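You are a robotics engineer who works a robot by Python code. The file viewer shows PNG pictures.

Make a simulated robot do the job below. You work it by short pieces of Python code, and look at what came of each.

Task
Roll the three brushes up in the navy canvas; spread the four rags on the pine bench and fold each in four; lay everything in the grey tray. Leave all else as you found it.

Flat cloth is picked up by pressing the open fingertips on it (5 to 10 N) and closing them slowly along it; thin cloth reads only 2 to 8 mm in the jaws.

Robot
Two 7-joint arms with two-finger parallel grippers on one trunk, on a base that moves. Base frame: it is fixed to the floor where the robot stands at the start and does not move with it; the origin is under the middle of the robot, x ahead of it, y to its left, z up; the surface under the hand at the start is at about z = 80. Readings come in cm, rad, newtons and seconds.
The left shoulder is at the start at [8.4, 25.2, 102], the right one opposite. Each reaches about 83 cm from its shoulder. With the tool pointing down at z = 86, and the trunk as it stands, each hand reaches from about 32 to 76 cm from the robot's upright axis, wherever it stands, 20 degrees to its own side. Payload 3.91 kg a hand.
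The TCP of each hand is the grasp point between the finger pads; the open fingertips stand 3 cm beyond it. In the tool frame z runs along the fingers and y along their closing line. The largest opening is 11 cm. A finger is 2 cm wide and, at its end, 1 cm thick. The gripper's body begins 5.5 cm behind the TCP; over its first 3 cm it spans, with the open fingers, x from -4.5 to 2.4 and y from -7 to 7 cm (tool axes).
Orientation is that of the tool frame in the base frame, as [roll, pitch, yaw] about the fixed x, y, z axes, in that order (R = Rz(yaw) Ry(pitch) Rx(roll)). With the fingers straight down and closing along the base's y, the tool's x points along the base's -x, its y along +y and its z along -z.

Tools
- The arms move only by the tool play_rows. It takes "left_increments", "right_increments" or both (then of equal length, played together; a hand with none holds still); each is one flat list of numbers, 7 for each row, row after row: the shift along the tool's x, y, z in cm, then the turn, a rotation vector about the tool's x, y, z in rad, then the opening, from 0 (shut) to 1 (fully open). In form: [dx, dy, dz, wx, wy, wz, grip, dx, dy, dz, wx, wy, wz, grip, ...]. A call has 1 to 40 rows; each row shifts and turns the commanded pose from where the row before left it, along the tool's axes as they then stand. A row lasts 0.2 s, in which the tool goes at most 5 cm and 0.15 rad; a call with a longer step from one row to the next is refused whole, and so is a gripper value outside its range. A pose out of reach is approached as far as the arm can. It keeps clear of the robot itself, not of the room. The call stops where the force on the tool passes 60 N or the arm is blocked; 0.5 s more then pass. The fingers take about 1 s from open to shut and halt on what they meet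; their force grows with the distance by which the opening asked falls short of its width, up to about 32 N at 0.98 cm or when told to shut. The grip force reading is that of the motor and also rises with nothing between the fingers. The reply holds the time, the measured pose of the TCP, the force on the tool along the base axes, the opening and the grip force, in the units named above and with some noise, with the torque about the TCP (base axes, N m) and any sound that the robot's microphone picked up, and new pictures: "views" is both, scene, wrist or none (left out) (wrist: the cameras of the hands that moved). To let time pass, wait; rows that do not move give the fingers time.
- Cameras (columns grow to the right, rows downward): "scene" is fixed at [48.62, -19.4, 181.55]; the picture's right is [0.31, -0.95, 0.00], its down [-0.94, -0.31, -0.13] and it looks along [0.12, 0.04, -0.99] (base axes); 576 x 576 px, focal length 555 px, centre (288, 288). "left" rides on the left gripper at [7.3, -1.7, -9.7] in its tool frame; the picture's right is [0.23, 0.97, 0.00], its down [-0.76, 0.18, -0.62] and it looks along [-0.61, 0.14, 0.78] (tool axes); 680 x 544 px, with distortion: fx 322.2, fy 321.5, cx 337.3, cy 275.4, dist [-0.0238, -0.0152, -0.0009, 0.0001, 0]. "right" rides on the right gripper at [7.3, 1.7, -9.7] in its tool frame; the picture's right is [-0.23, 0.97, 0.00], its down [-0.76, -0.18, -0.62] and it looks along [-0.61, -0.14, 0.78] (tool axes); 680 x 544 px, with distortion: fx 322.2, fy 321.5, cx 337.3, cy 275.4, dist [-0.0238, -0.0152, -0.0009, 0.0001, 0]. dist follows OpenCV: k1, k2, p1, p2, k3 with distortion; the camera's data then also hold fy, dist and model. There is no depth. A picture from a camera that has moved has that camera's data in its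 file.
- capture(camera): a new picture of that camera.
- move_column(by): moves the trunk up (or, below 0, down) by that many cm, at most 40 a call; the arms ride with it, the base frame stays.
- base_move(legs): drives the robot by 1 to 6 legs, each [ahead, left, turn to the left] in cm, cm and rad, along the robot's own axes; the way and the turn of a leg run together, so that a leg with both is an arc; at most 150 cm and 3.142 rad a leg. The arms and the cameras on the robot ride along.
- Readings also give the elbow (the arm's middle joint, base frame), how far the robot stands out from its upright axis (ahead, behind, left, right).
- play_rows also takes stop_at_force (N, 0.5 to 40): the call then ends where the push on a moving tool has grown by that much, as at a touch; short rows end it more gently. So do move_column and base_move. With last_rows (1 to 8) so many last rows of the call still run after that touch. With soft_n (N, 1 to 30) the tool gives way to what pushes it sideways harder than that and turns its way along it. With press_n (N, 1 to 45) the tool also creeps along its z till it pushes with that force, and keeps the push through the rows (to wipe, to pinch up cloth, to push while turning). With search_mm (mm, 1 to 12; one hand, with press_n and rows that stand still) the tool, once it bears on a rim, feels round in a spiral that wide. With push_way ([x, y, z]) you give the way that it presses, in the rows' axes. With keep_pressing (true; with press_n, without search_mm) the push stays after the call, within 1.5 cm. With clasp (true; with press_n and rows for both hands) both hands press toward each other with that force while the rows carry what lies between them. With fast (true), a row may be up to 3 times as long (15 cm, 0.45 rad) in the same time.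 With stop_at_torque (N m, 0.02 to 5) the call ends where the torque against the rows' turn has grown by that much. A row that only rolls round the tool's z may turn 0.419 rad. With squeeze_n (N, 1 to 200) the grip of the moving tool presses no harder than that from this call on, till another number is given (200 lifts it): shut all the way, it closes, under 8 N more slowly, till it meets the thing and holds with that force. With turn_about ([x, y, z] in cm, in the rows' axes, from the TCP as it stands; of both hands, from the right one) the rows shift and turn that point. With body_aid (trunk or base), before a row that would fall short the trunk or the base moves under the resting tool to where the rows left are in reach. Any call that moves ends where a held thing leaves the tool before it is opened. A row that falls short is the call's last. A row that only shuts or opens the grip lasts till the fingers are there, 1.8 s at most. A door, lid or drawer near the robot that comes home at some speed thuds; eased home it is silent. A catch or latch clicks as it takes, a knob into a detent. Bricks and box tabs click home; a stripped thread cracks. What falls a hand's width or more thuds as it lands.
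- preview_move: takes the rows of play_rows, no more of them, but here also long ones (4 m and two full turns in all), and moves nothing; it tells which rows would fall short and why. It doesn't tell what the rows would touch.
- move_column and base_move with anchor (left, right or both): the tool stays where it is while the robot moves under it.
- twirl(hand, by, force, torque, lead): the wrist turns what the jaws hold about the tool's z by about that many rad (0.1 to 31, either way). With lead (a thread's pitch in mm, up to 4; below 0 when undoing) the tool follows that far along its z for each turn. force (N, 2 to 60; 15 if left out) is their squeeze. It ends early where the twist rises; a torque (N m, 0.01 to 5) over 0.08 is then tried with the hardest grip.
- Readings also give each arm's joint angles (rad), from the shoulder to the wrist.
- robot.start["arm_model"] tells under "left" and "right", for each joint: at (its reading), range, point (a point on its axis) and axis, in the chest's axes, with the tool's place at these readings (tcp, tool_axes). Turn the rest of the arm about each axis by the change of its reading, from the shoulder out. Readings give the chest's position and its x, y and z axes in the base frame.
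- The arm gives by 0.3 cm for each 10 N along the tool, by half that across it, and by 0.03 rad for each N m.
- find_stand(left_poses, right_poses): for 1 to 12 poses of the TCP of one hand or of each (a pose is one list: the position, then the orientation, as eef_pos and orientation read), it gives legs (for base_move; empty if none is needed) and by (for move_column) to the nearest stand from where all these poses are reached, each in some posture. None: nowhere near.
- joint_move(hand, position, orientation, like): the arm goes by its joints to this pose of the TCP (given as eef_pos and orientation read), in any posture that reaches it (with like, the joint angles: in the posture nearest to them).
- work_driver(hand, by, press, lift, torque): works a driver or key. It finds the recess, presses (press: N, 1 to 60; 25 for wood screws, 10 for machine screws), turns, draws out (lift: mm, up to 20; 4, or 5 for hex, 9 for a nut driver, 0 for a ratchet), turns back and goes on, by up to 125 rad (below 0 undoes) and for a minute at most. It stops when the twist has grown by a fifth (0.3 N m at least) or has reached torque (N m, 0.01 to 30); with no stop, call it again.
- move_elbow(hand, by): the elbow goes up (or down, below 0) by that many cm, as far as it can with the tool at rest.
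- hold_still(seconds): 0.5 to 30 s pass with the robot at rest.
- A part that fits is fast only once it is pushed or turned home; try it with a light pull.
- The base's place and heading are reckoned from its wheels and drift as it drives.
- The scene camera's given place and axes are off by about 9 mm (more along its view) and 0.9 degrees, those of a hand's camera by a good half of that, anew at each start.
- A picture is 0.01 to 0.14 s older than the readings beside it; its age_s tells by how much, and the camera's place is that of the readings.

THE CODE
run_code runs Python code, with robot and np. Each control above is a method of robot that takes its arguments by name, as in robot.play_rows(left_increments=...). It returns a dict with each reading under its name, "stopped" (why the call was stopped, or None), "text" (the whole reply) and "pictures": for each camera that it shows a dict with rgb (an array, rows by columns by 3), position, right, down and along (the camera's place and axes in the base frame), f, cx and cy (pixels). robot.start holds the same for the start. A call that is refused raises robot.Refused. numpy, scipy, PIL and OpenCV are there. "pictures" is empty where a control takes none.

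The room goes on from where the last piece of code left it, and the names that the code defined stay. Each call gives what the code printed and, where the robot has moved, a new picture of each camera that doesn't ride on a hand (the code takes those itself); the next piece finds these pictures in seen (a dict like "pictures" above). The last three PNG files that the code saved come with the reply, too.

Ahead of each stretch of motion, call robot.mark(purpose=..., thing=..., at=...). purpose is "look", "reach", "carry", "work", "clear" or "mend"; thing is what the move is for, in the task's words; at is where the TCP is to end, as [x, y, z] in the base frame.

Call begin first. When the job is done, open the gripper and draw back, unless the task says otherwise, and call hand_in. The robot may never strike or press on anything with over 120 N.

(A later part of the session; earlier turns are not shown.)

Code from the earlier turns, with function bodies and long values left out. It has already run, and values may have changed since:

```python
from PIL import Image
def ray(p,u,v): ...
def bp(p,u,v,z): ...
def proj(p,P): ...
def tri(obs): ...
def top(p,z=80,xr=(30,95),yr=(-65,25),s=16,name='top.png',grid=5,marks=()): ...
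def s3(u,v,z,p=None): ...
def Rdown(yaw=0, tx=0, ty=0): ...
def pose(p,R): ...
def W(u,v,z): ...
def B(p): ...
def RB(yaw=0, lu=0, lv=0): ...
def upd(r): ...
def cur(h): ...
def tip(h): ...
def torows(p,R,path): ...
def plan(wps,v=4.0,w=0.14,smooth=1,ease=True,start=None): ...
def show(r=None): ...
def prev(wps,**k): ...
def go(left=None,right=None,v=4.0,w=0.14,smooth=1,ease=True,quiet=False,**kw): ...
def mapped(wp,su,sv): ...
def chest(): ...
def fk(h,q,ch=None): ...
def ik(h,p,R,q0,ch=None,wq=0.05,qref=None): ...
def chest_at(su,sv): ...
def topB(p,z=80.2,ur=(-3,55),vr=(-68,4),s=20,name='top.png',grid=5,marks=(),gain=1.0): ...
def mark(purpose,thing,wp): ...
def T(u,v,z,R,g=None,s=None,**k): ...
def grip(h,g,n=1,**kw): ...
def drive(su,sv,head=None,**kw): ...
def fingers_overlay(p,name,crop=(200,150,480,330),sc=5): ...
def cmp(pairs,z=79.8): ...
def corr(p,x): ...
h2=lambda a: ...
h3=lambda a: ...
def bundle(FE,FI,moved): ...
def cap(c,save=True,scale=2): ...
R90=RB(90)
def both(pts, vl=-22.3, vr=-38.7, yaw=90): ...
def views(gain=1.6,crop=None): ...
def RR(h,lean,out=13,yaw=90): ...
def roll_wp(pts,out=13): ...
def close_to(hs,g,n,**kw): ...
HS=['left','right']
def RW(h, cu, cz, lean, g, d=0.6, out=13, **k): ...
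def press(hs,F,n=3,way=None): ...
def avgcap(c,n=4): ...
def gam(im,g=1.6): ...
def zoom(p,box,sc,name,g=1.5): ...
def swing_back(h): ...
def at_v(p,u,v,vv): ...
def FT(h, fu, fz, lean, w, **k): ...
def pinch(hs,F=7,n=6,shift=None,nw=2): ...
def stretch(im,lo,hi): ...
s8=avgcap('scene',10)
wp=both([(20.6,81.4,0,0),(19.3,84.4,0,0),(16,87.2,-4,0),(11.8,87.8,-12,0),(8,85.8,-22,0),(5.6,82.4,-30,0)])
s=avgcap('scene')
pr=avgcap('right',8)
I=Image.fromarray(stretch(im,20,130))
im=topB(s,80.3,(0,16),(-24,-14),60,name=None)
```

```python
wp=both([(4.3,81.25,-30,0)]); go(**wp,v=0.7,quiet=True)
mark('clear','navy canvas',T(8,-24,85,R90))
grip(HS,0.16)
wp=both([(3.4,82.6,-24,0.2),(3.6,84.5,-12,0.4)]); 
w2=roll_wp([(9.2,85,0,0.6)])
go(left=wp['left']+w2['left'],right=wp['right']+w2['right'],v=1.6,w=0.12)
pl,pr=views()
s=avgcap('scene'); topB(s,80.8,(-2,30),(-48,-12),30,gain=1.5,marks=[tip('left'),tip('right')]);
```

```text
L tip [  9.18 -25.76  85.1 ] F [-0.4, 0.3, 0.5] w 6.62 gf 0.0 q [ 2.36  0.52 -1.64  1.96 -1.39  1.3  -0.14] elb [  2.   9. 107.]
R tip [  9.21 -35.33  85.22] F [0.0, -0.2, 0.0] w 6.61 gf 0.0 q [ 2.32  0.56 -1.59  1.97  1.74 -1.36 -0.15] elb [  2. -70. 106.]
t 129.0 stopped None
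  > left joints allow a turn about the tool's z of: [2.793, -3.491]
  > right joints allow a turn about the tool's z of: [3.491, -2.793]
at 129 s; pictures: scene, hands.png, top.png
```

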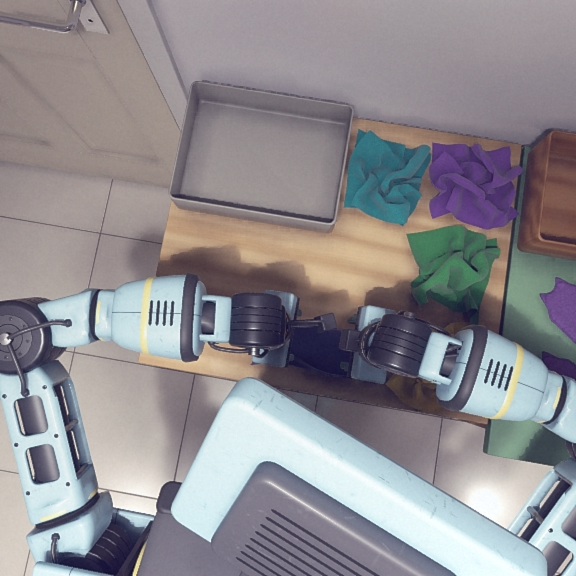

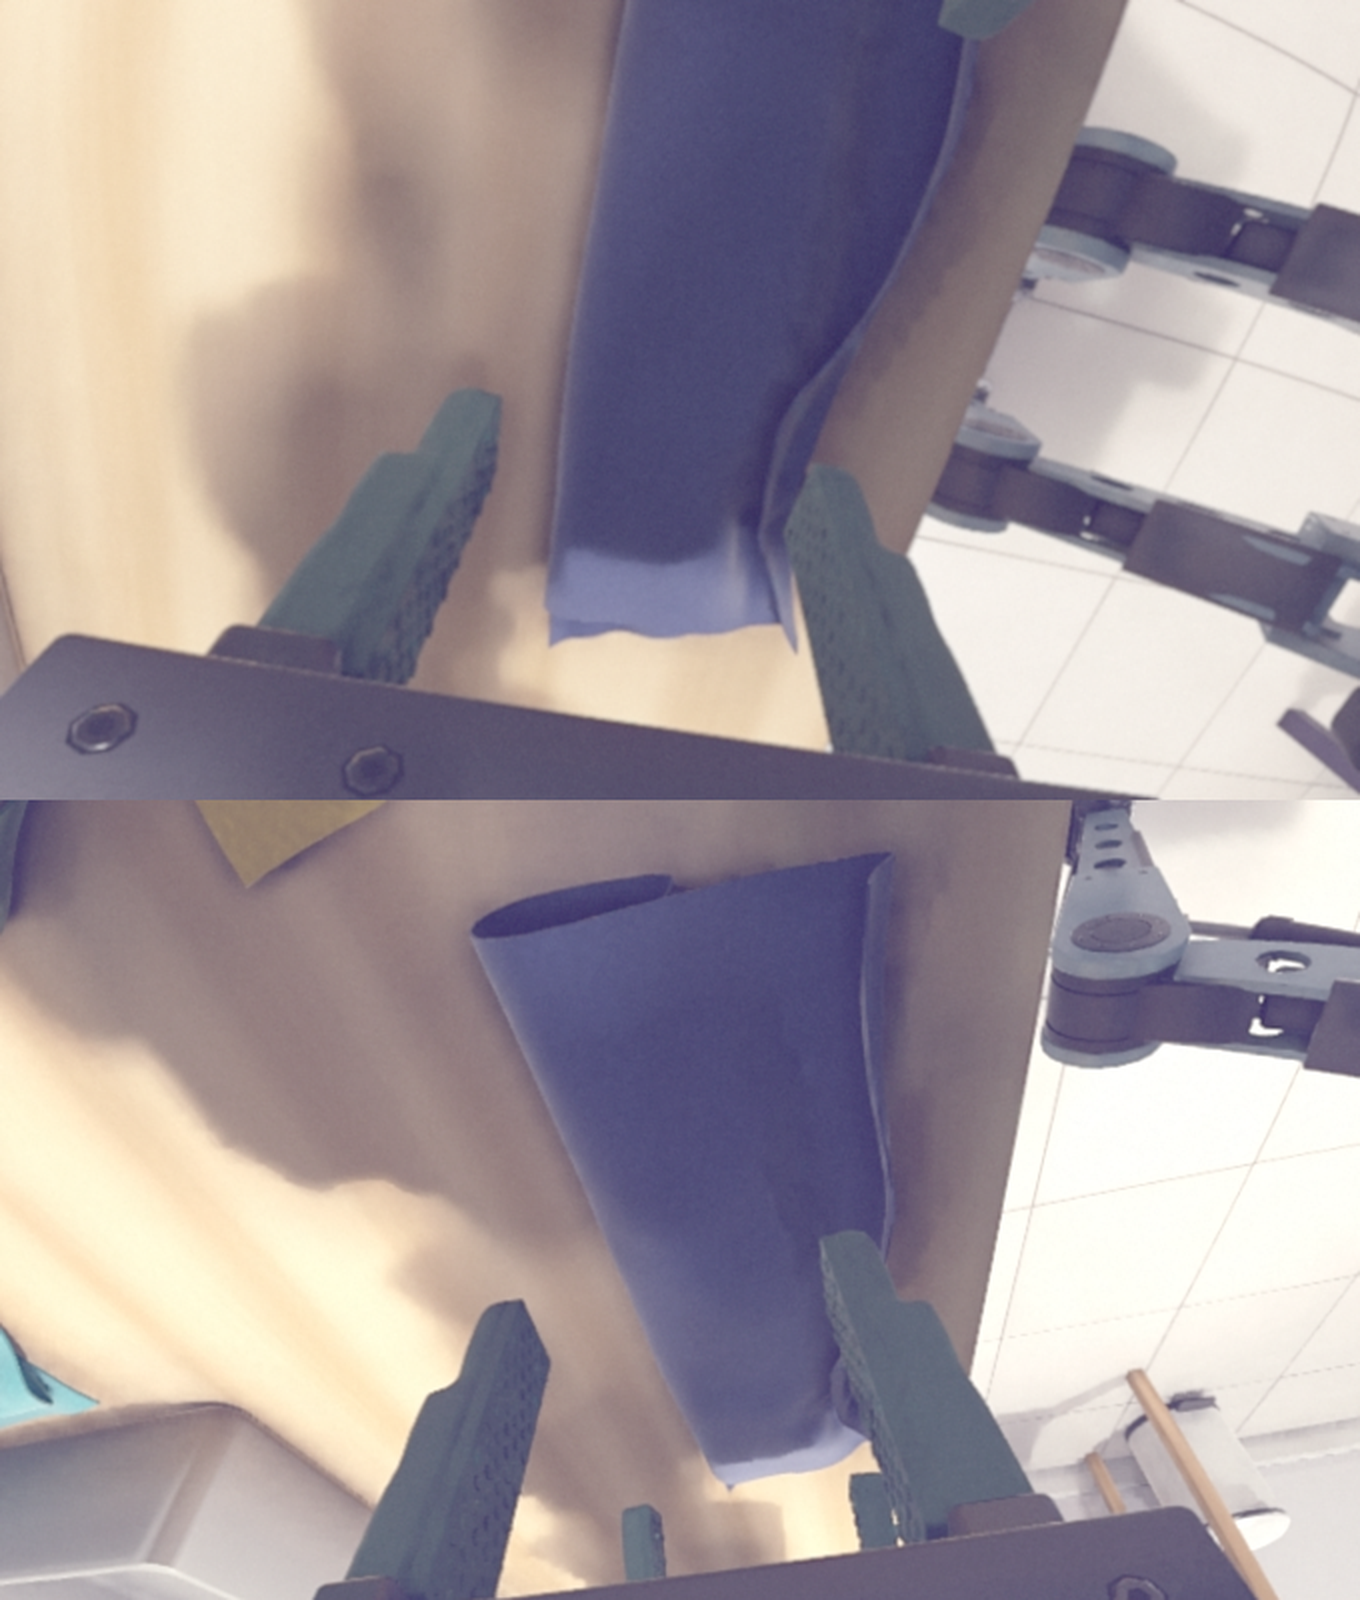

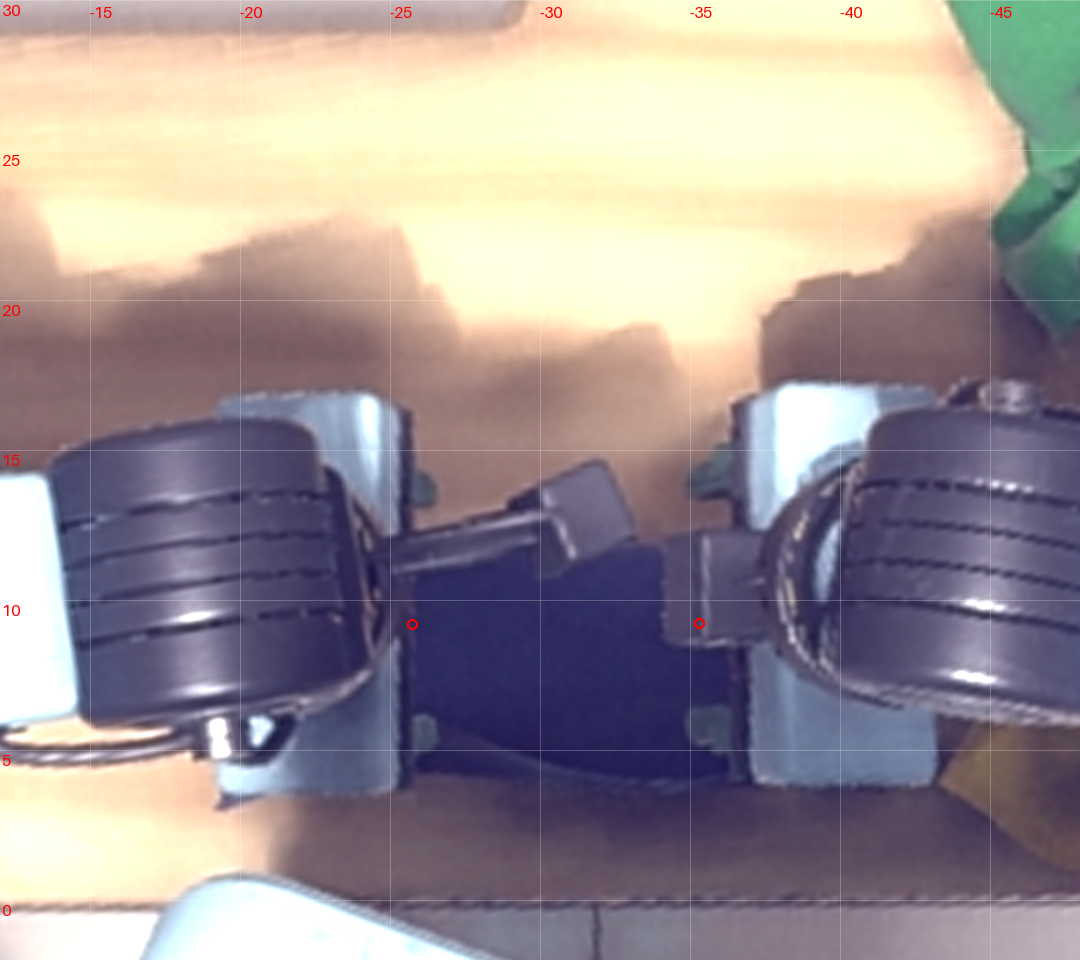

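```python
wl=[T(9.3,-28,85,RB(90),6.2/11),T(9.3,-30.3,83.3,R90,6.2/11),T(9.3,-30.3,80.05,R90,6.2/11,s=0.9)]
wr=[T(9,-43,91,RB(80),0.5),T(9,-52,95,RB(60),0.3),T(9,-54,96,RB(50),0.3)]
print(prev({'left':wl,'right':wr}))
mark('reach','canvas roll',wl[-1])
go(left=wl,right=wr,v=3.5)
pl,pr=views()
s=avgcap('scene'); topB(s,80.8,(-2,30),(-48,-12),30,gain=1.5,marks=[tip('left'),tip('right')]);
```

```text
every row is in reach
L tip [  9.22 -30.3   80.05] F [-0.6, 0.2, 0.3] w 6.33 gf 0.1 q [ 2.35  0.22 -1.76  1.76 -1.43  1.4  -0.06] elb [  5.  -0. 107.]
R tip [  8.95 -54.05  95.96] F [0.1, 0.0, 0.0] w 3.25 gf 0.0 q [ 2.61  0.92 -1.59  1.98  1.94 -1.75  0.22] elb [ -7. -80. 111.]
t 131.7 stopped None
  > left joints allow a turn about the tool's z of: [2.967, -3.142]
  > right joints allow a turn about the tool's z of: [2.793, -3.316]
at 132 s; pictures: scene, hands.png, top.png
```

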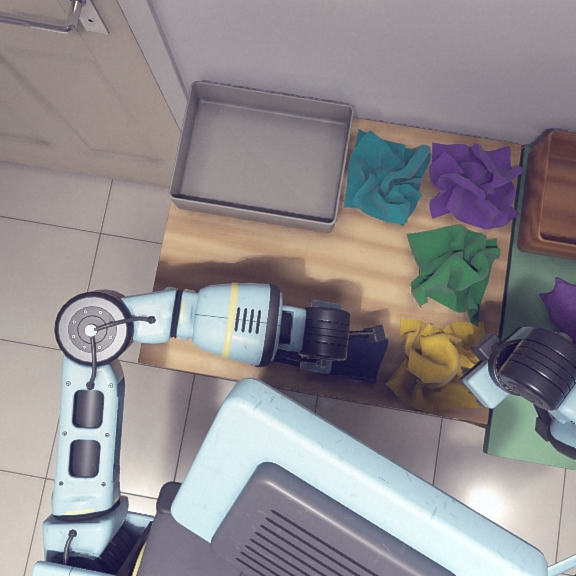

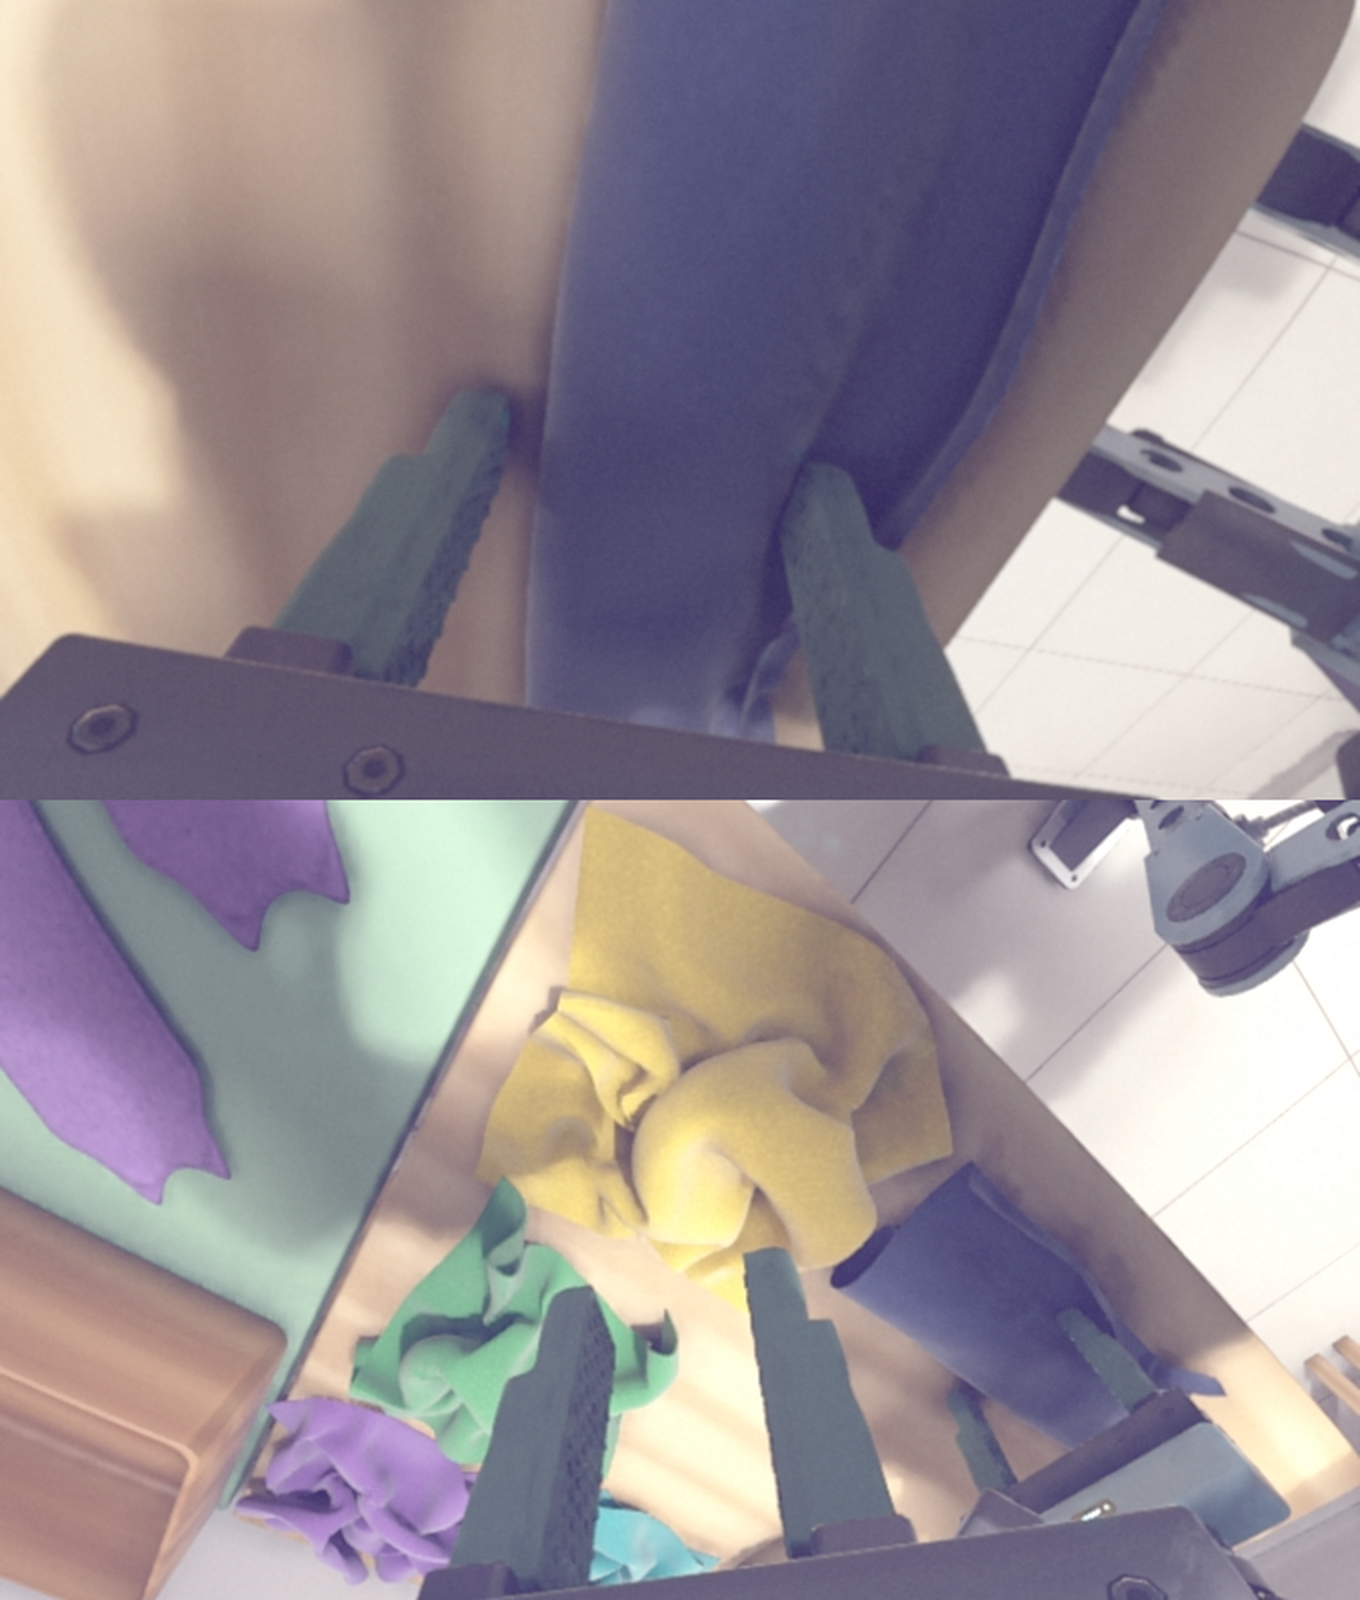

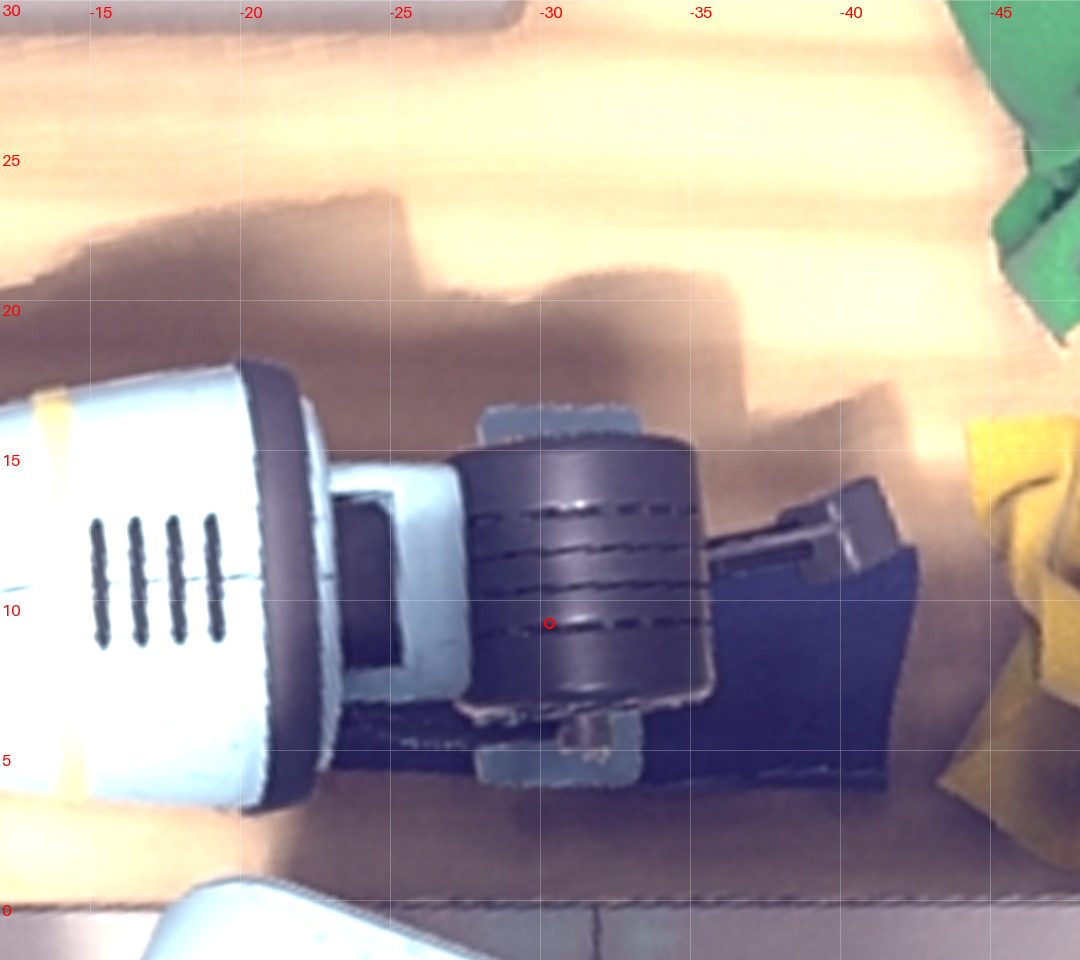

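```python
VV={'left':-24.5,'right':-36.1}
OUT=9
wl=[T(9.1,-29.5,83,R90,6.4/11),T(9.0,VV['left'],83.2,RR('left',0,OUT),6.4/11),T(9.0,VV['left'],83.0,RR('left',0,OUT),6.4/11),T(9.0,VV['left'],80.1,RR('left',0,OUT),6.4/11,s=0.9)]
wr=[T(9,-50,94,RB(62),0.4),T(9.2,-42,89.5,RB(82),6.4/11),T(9.2,VV['right'],83.4,RR('right',0,OUT),6.2/11),T(9.2,VV['right'],80.3,RR('right',0,OUT),6.2/11,s=0.9)]
print(prev({'left':wl,'right':wr}))
mark('reach','canvas roll',wl[-1])
go(left=wl,right=wr,v=3.5)
pl,pr=views()
```

```text
every row is in reach
L tip [  8.98 -24.53  80.08] F [-0.2, -0.1, 2.1] w 6.31 gf 0.0 q [ 2.32  0.5  -1.74  1.97 -1.48  1.28 -0.12] elb [  2.   9. 106.]
R tip [  9.26 -36.16  80.24] F [0.0, 0.0, 1.0] w 6.1 gf 0.0 q [ 2.25  0.54 -1.66  1.97  1.63 -1.35 -0.14] elb [  2. -69. 104.]
t 134.9 stopped None
  > left joints allow a turn about the tool's z of: [2.793, -3.142]
  > right joints allow a turn about the tool's z of: [3.142, -2.793]
at 135 s; pictures: scene, hands.png
```

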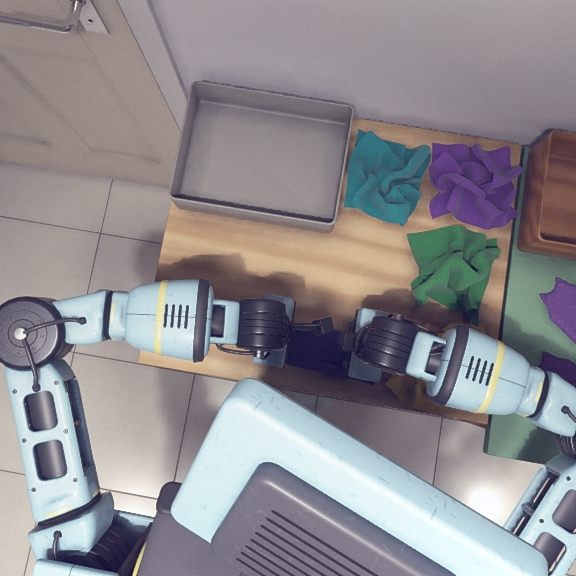

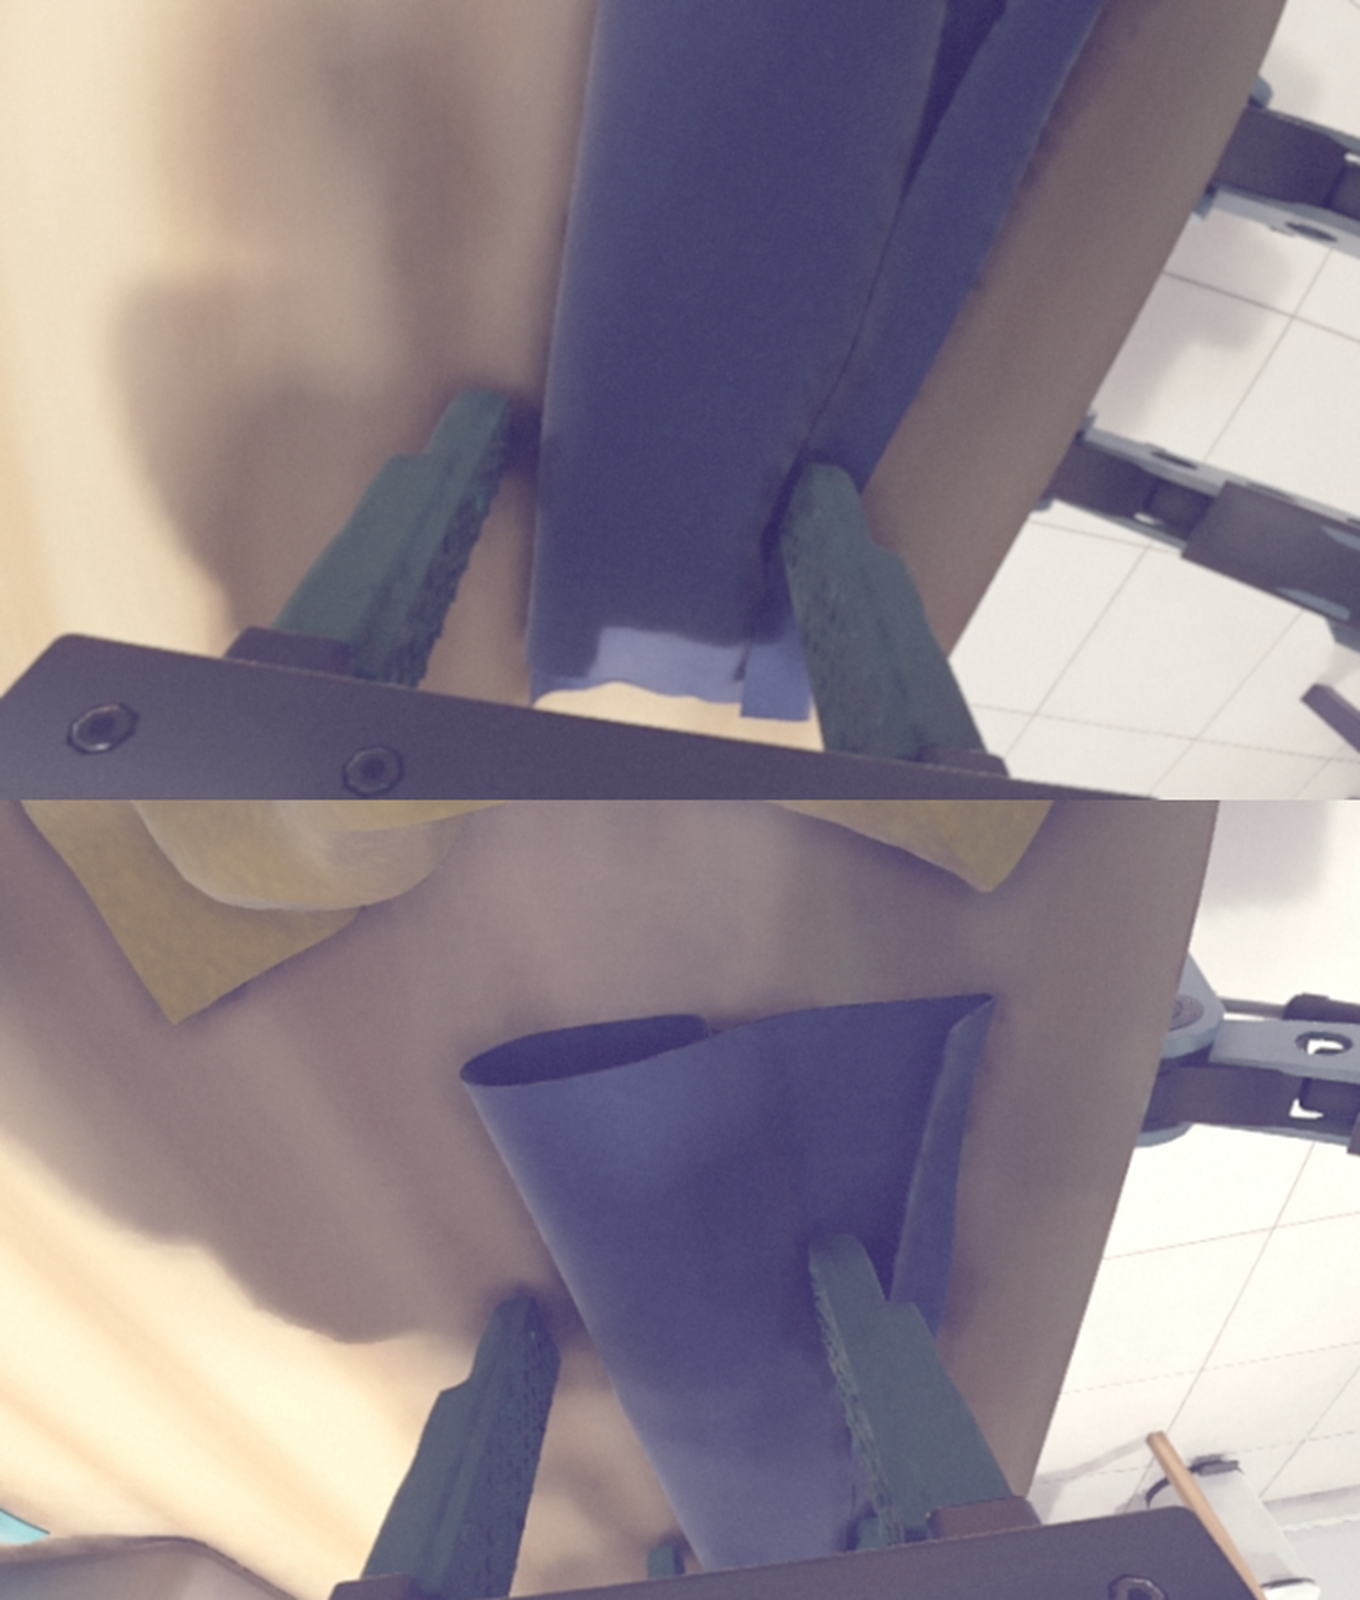

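```python
go(left=[T(7.25,VV['left'],80.1,RR('left',0,OUT),2.7/11)],right=[T(7.4,VV['right'],80.27,RR('right',0,OUT),2.7/11)],v=0.35,smooth=0,squeeze_n=200)
go(left=[T(6.8,VV['left'],80.1,RR('left',0,OUT),0,n=3)],right=[T(6.85,VV['right'],80.27,RR('right',0,OUT),0,n=3)],smooth=0,squeeze_n=15,quiet=True)
show(grip(HS,0.0))
pl,pr=views()
```

```text
L tip [  7.27 -24.4   80.17] F [0.0, -0.4, 1.1] w 2.5 gf 1.3 q [ 2.32  0.52 -1.73  2.04 -1.49  1.27 -0.07] elb [  2.   9. 106.]
R tip [  7.41 -36.06  80.25] F [-0.1, 0.4, 0.8] w 2.48 gf 1.6 q [ 2.27  0.55 -1.67  2.04  1.63 -1.33 -0.08] elb [  2. -70. 104.]
t 136.6 stopped None
  > left joints allow a turn about the tool's z of: [2.793, -3.491]
  > right joints allow a turn about the tool's z of: [3.142, -2.793]
L tip [  6.78 -24.57  80.32] F [0.3, -1.6, 5.5] w 1.34 gf 13.7 q [ 2.32  0.52 -1.73  2.05 -1.49  1.28 -0.06] elb [  2.   9. 106.]
R tip [  6.86 -36.06  80.5 ] F [-0.2, 1.0, 5.9] w 1.22 gf 13.3 q [ 2.27  0.55 -1.67  2.06  1.63 -1.33 -0.07] elb [  2. -70. 104.]
t 138.6 stopped None
  > left joints allow a turn about the tool's z of: [2.793, -3.316]
  > right joints allow a turn about the tool's z of: [3.316, -2.793]
at 139 s; pictures: scene, hands.png
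```

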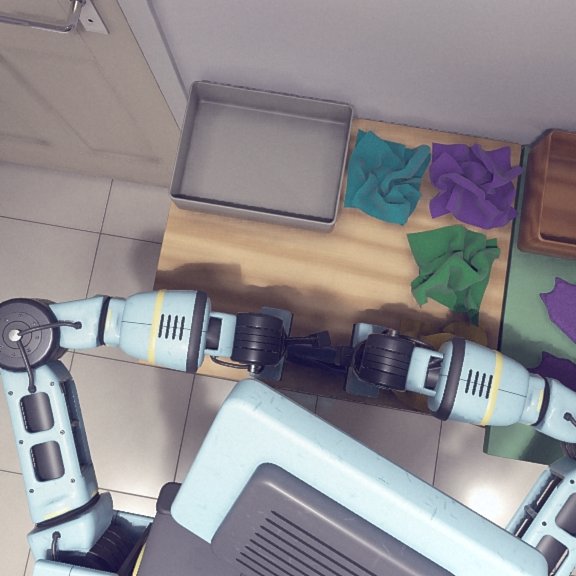

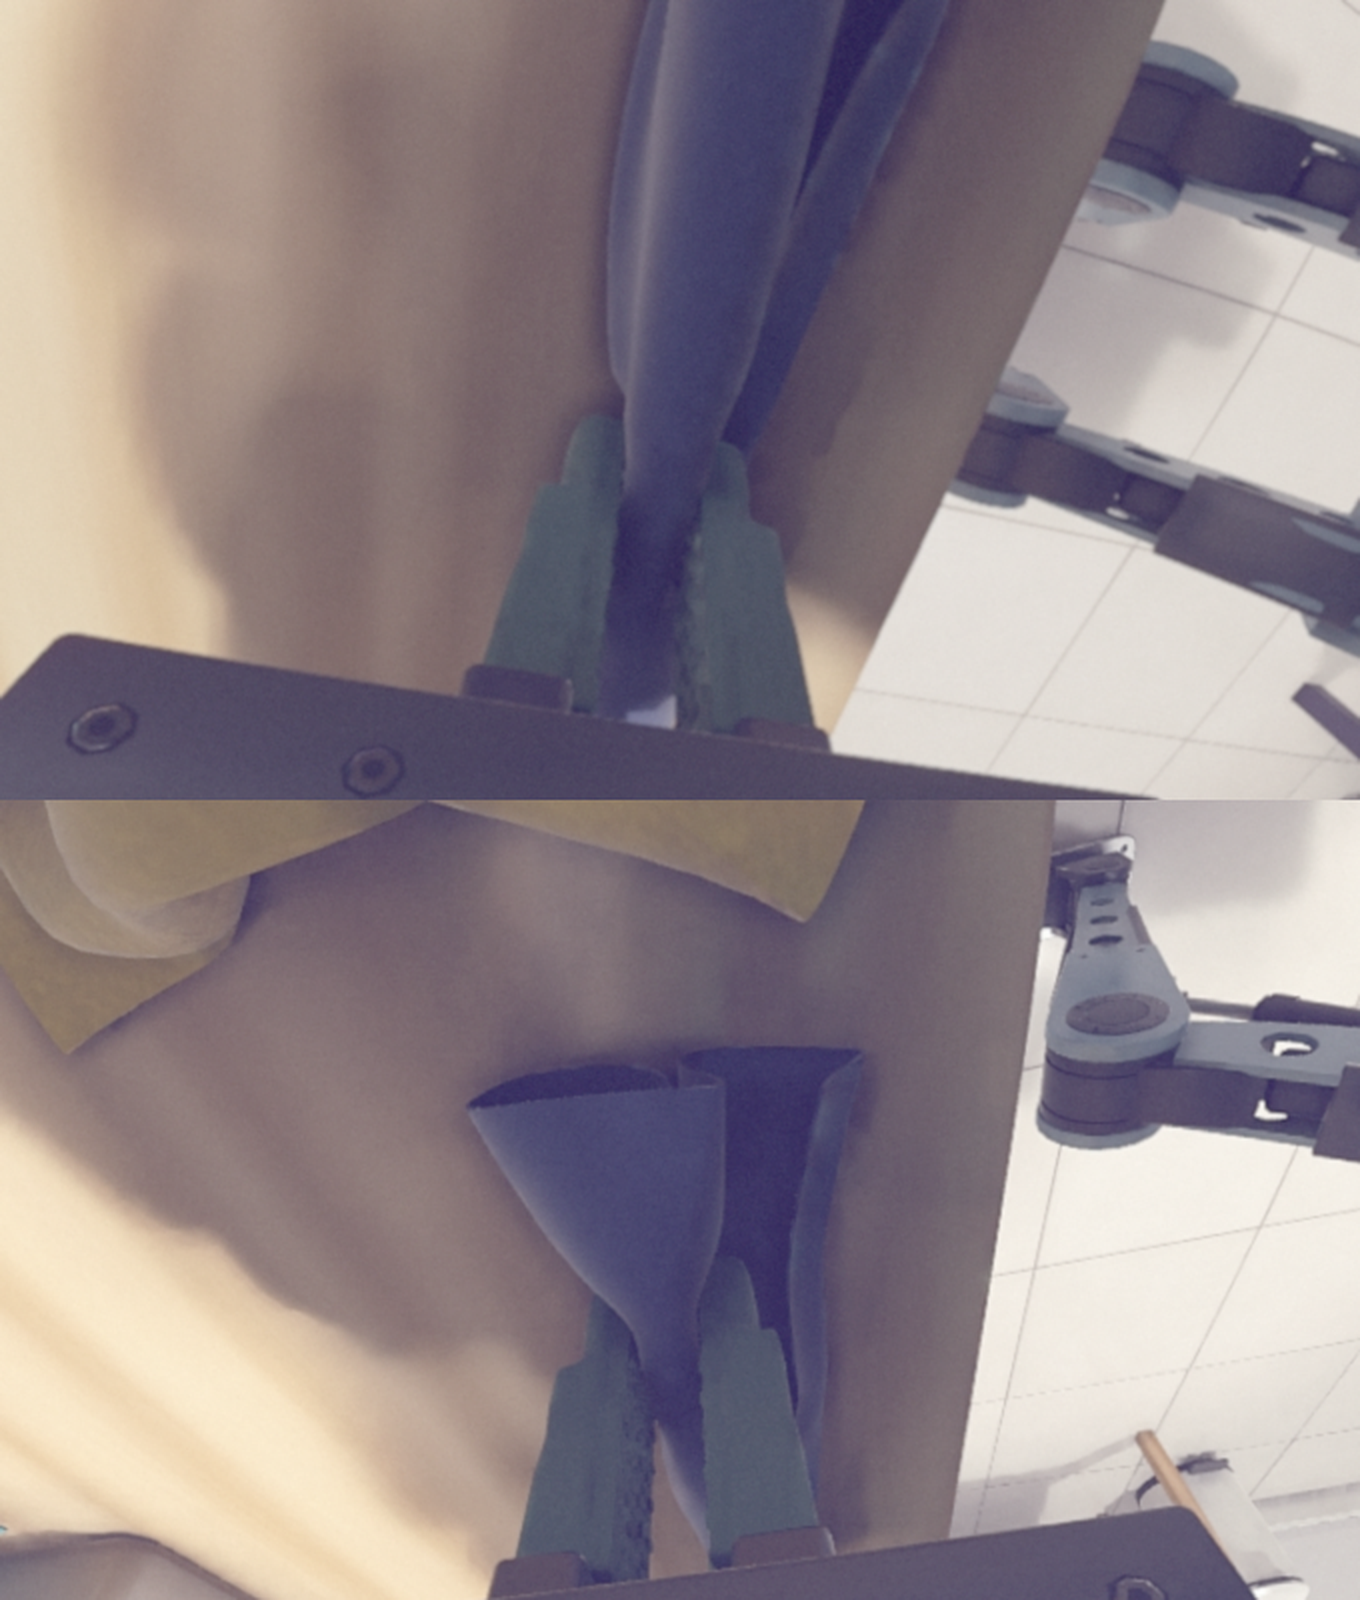

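```python
def two(pts,vc=None):
    o={}
    for h,dv in(('left',5.77),('right',-5.77)):
        o[h]=[T(a[0],a[1]+dv,a[2]+(0.18 if h=='right' else 0),RR(h,a[3],OUT),a[4],s=a[5] if len(a)>5 else None) for a in pts]
    return o
wp=two([(6.85,-30.3,82,0,0),(12,-29,90,-10,0)])
mark('carry','canvas roll',two([(47,-13.3,81,-38,0)])['left'][0])
go(**wp,v=2.5)
pl,pr=views()
for su,sv in[(-29,-24),(-27,-24),(-31,-22)]:
    w2=two([(22,-24,90,-10,0),(47,-13.3,90,-30,0),(48,-13.3,83,-38,0),(46,-13.3,81,-38,0)])
    print(su,sv,prev({h:[mapped(a,su,sv) for a in w2[h]] for h in HS}))
```

```text
L tip [ 12.09 -23.23  89.79] F [-0.5, 0.1, -0.3] w 1.32 gf 13.3 q [ 2.49  0.54 -1.64  1.96 -1.44  1.38 -0.16] elb [  1.  10. 111.]
R tip [ 12.01 -34.78  89.94] F [0.1, 0.3, -0.1] w 1.21 gf 13.2 q [ 2.44  0.5  -1.57  1.94  1.68 -1.43 -0.13] elb [  2. -68. 110.]
t 140.6 stopped None
  > left joints allow a turn about the tool's z of: [2.793, -3.316]
  > right joints allow a turn about the tool's z of: [3.142, -2.793]
-29 -24 every row is in reach
-27 -24 every row is in reach
-31 -22 every row is in reach
at 141 s; pictures: scene, hands.png
```

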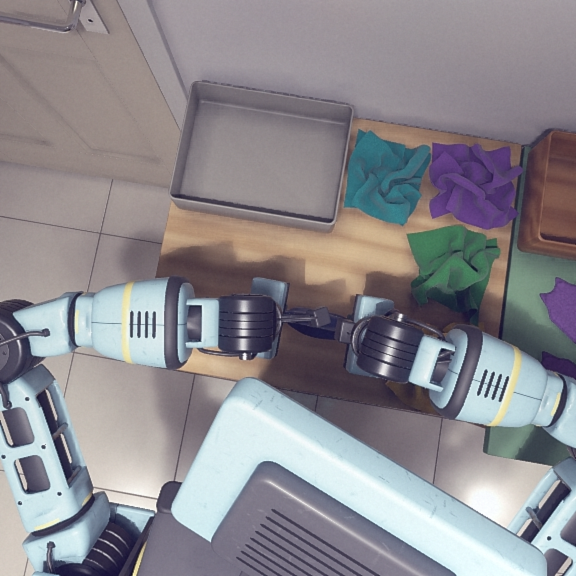

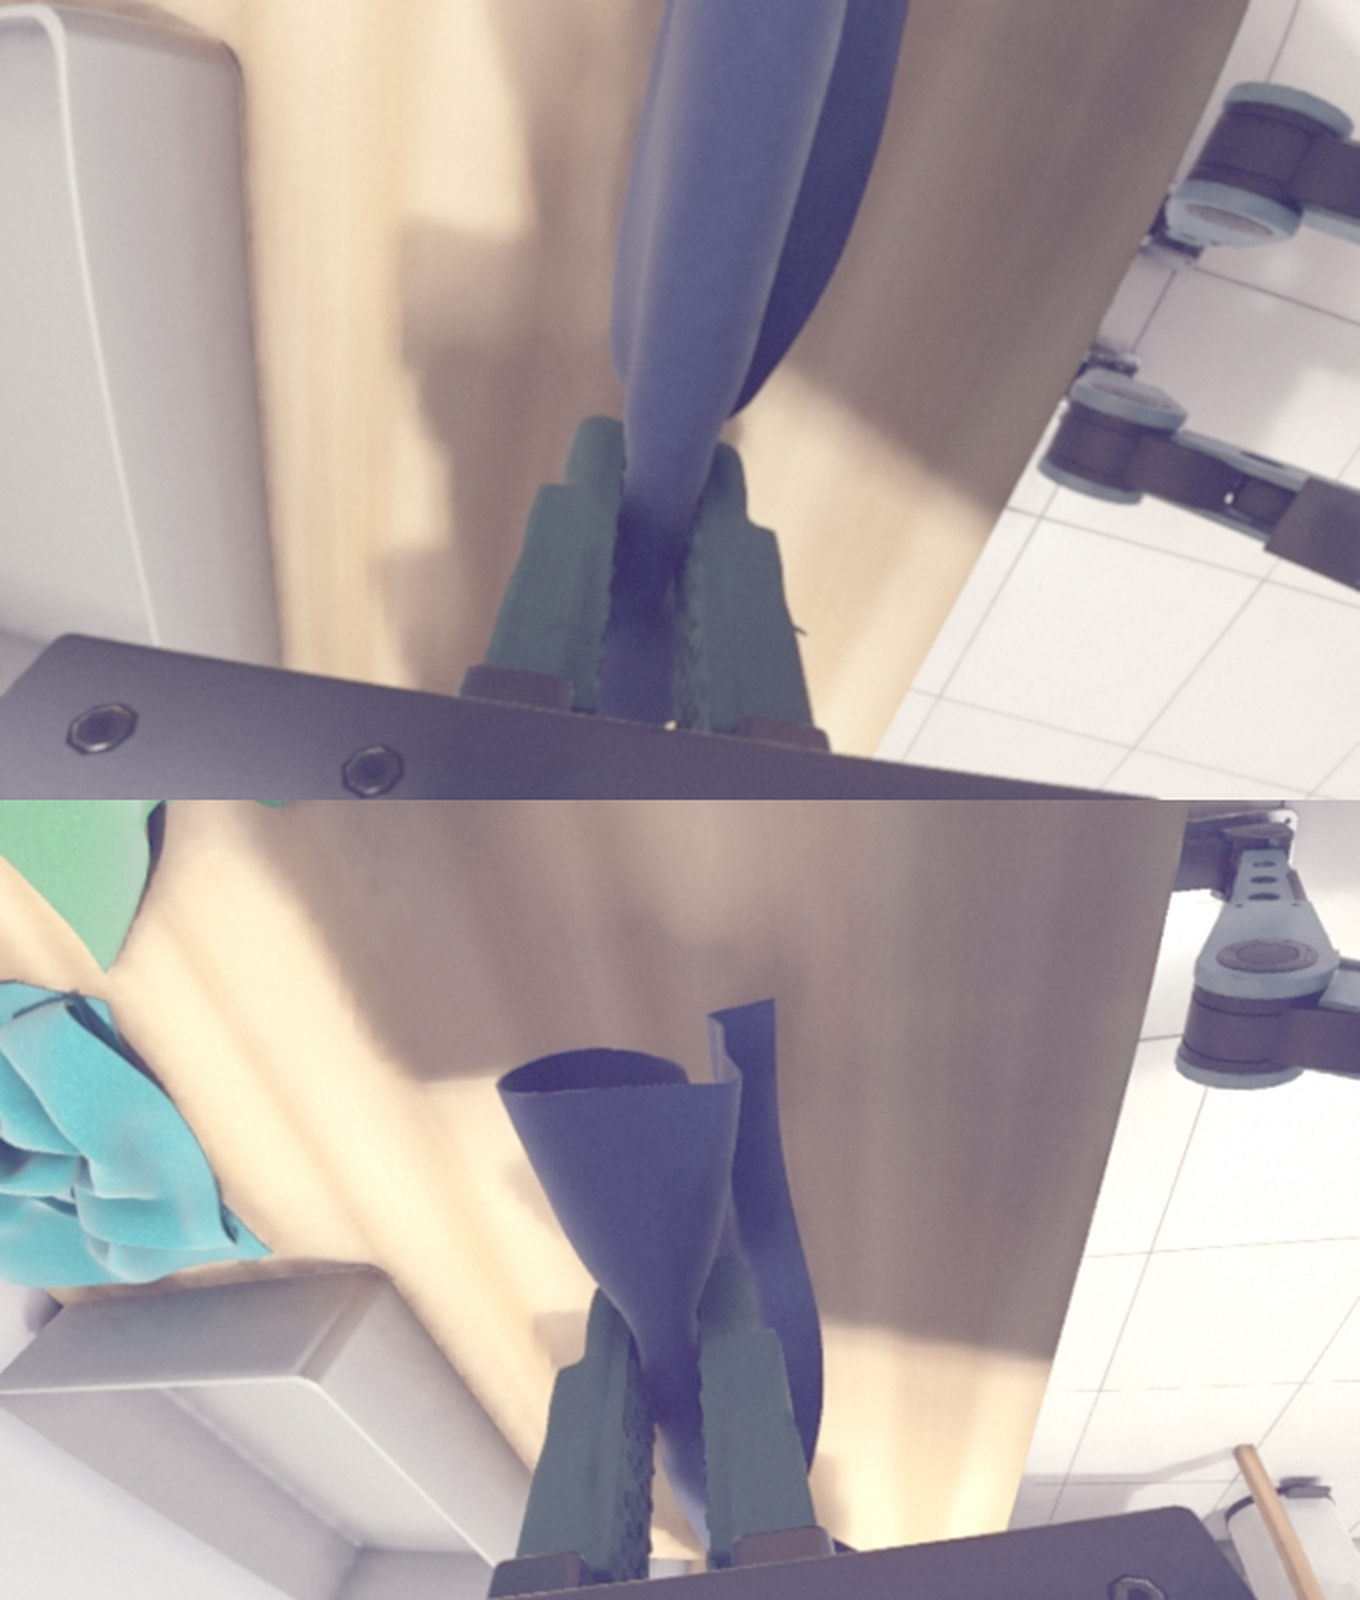

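```python
drive(-31,-22)
wp=two([(32,-15.5,92,-20,0),(44,-13.6,90,-30,0),(47.3,-13.6,86,-36,0,2)])
print(prev(wp))
go(**wp,v=3)
pl,pr=views()
s=avgcap('scene'); topB(s,80.2,(25,56),(-36,6),30,gain=1.2,marks=[tip('left'),tip('right')]);
```

```text
L tip [ 17.67 -15.83  89.75] F [-0.5, -0.2, 0.3] w 1.32 gf 13.1 q [ 2.49  0.54 -1.64  1.96 -1.44  1.38 -0.16] elb [  6.  17. 111.]
R tip [ 17.56 -27.37  89.9 ] F [0.0, 0.5, -0.3] w 1.21 gf 13.1 q [ 2.44  0.5  -1.57  1.94  1.68 -1.43 -0.13] elb [  7. -61. 110.]
t 144.4 stopped None
stand [-30.85 -22.49   0.  ] 0.142
every row is in reach
L tip [47.29 -7.79 85.99] F [-0.2, -1.6, -0.3] w 1.28 gf 15.5 q [ 2.27  0.41 -1.68  1.13 -1.79  0.96 -0.81] elb [  9.  13. 104.]
R tip [ 47.34 -19.26  86.16] F [-0.6, 1.8, 0.4] w 1.21 gf 13.5 q [ 2.24 -0.08 -1.66  0.7   1.33 -1.01 -0.75] elb [ 10. -42. 104.]
t 147.9 stopped None
  > left joints allow a turn about the tool's z of: [2.094, -3.84]
  > right joints allow a turn about the tool's z of: [3.84, -2.269]
at 149 s; pictures: scene, hands.png, top.png
```

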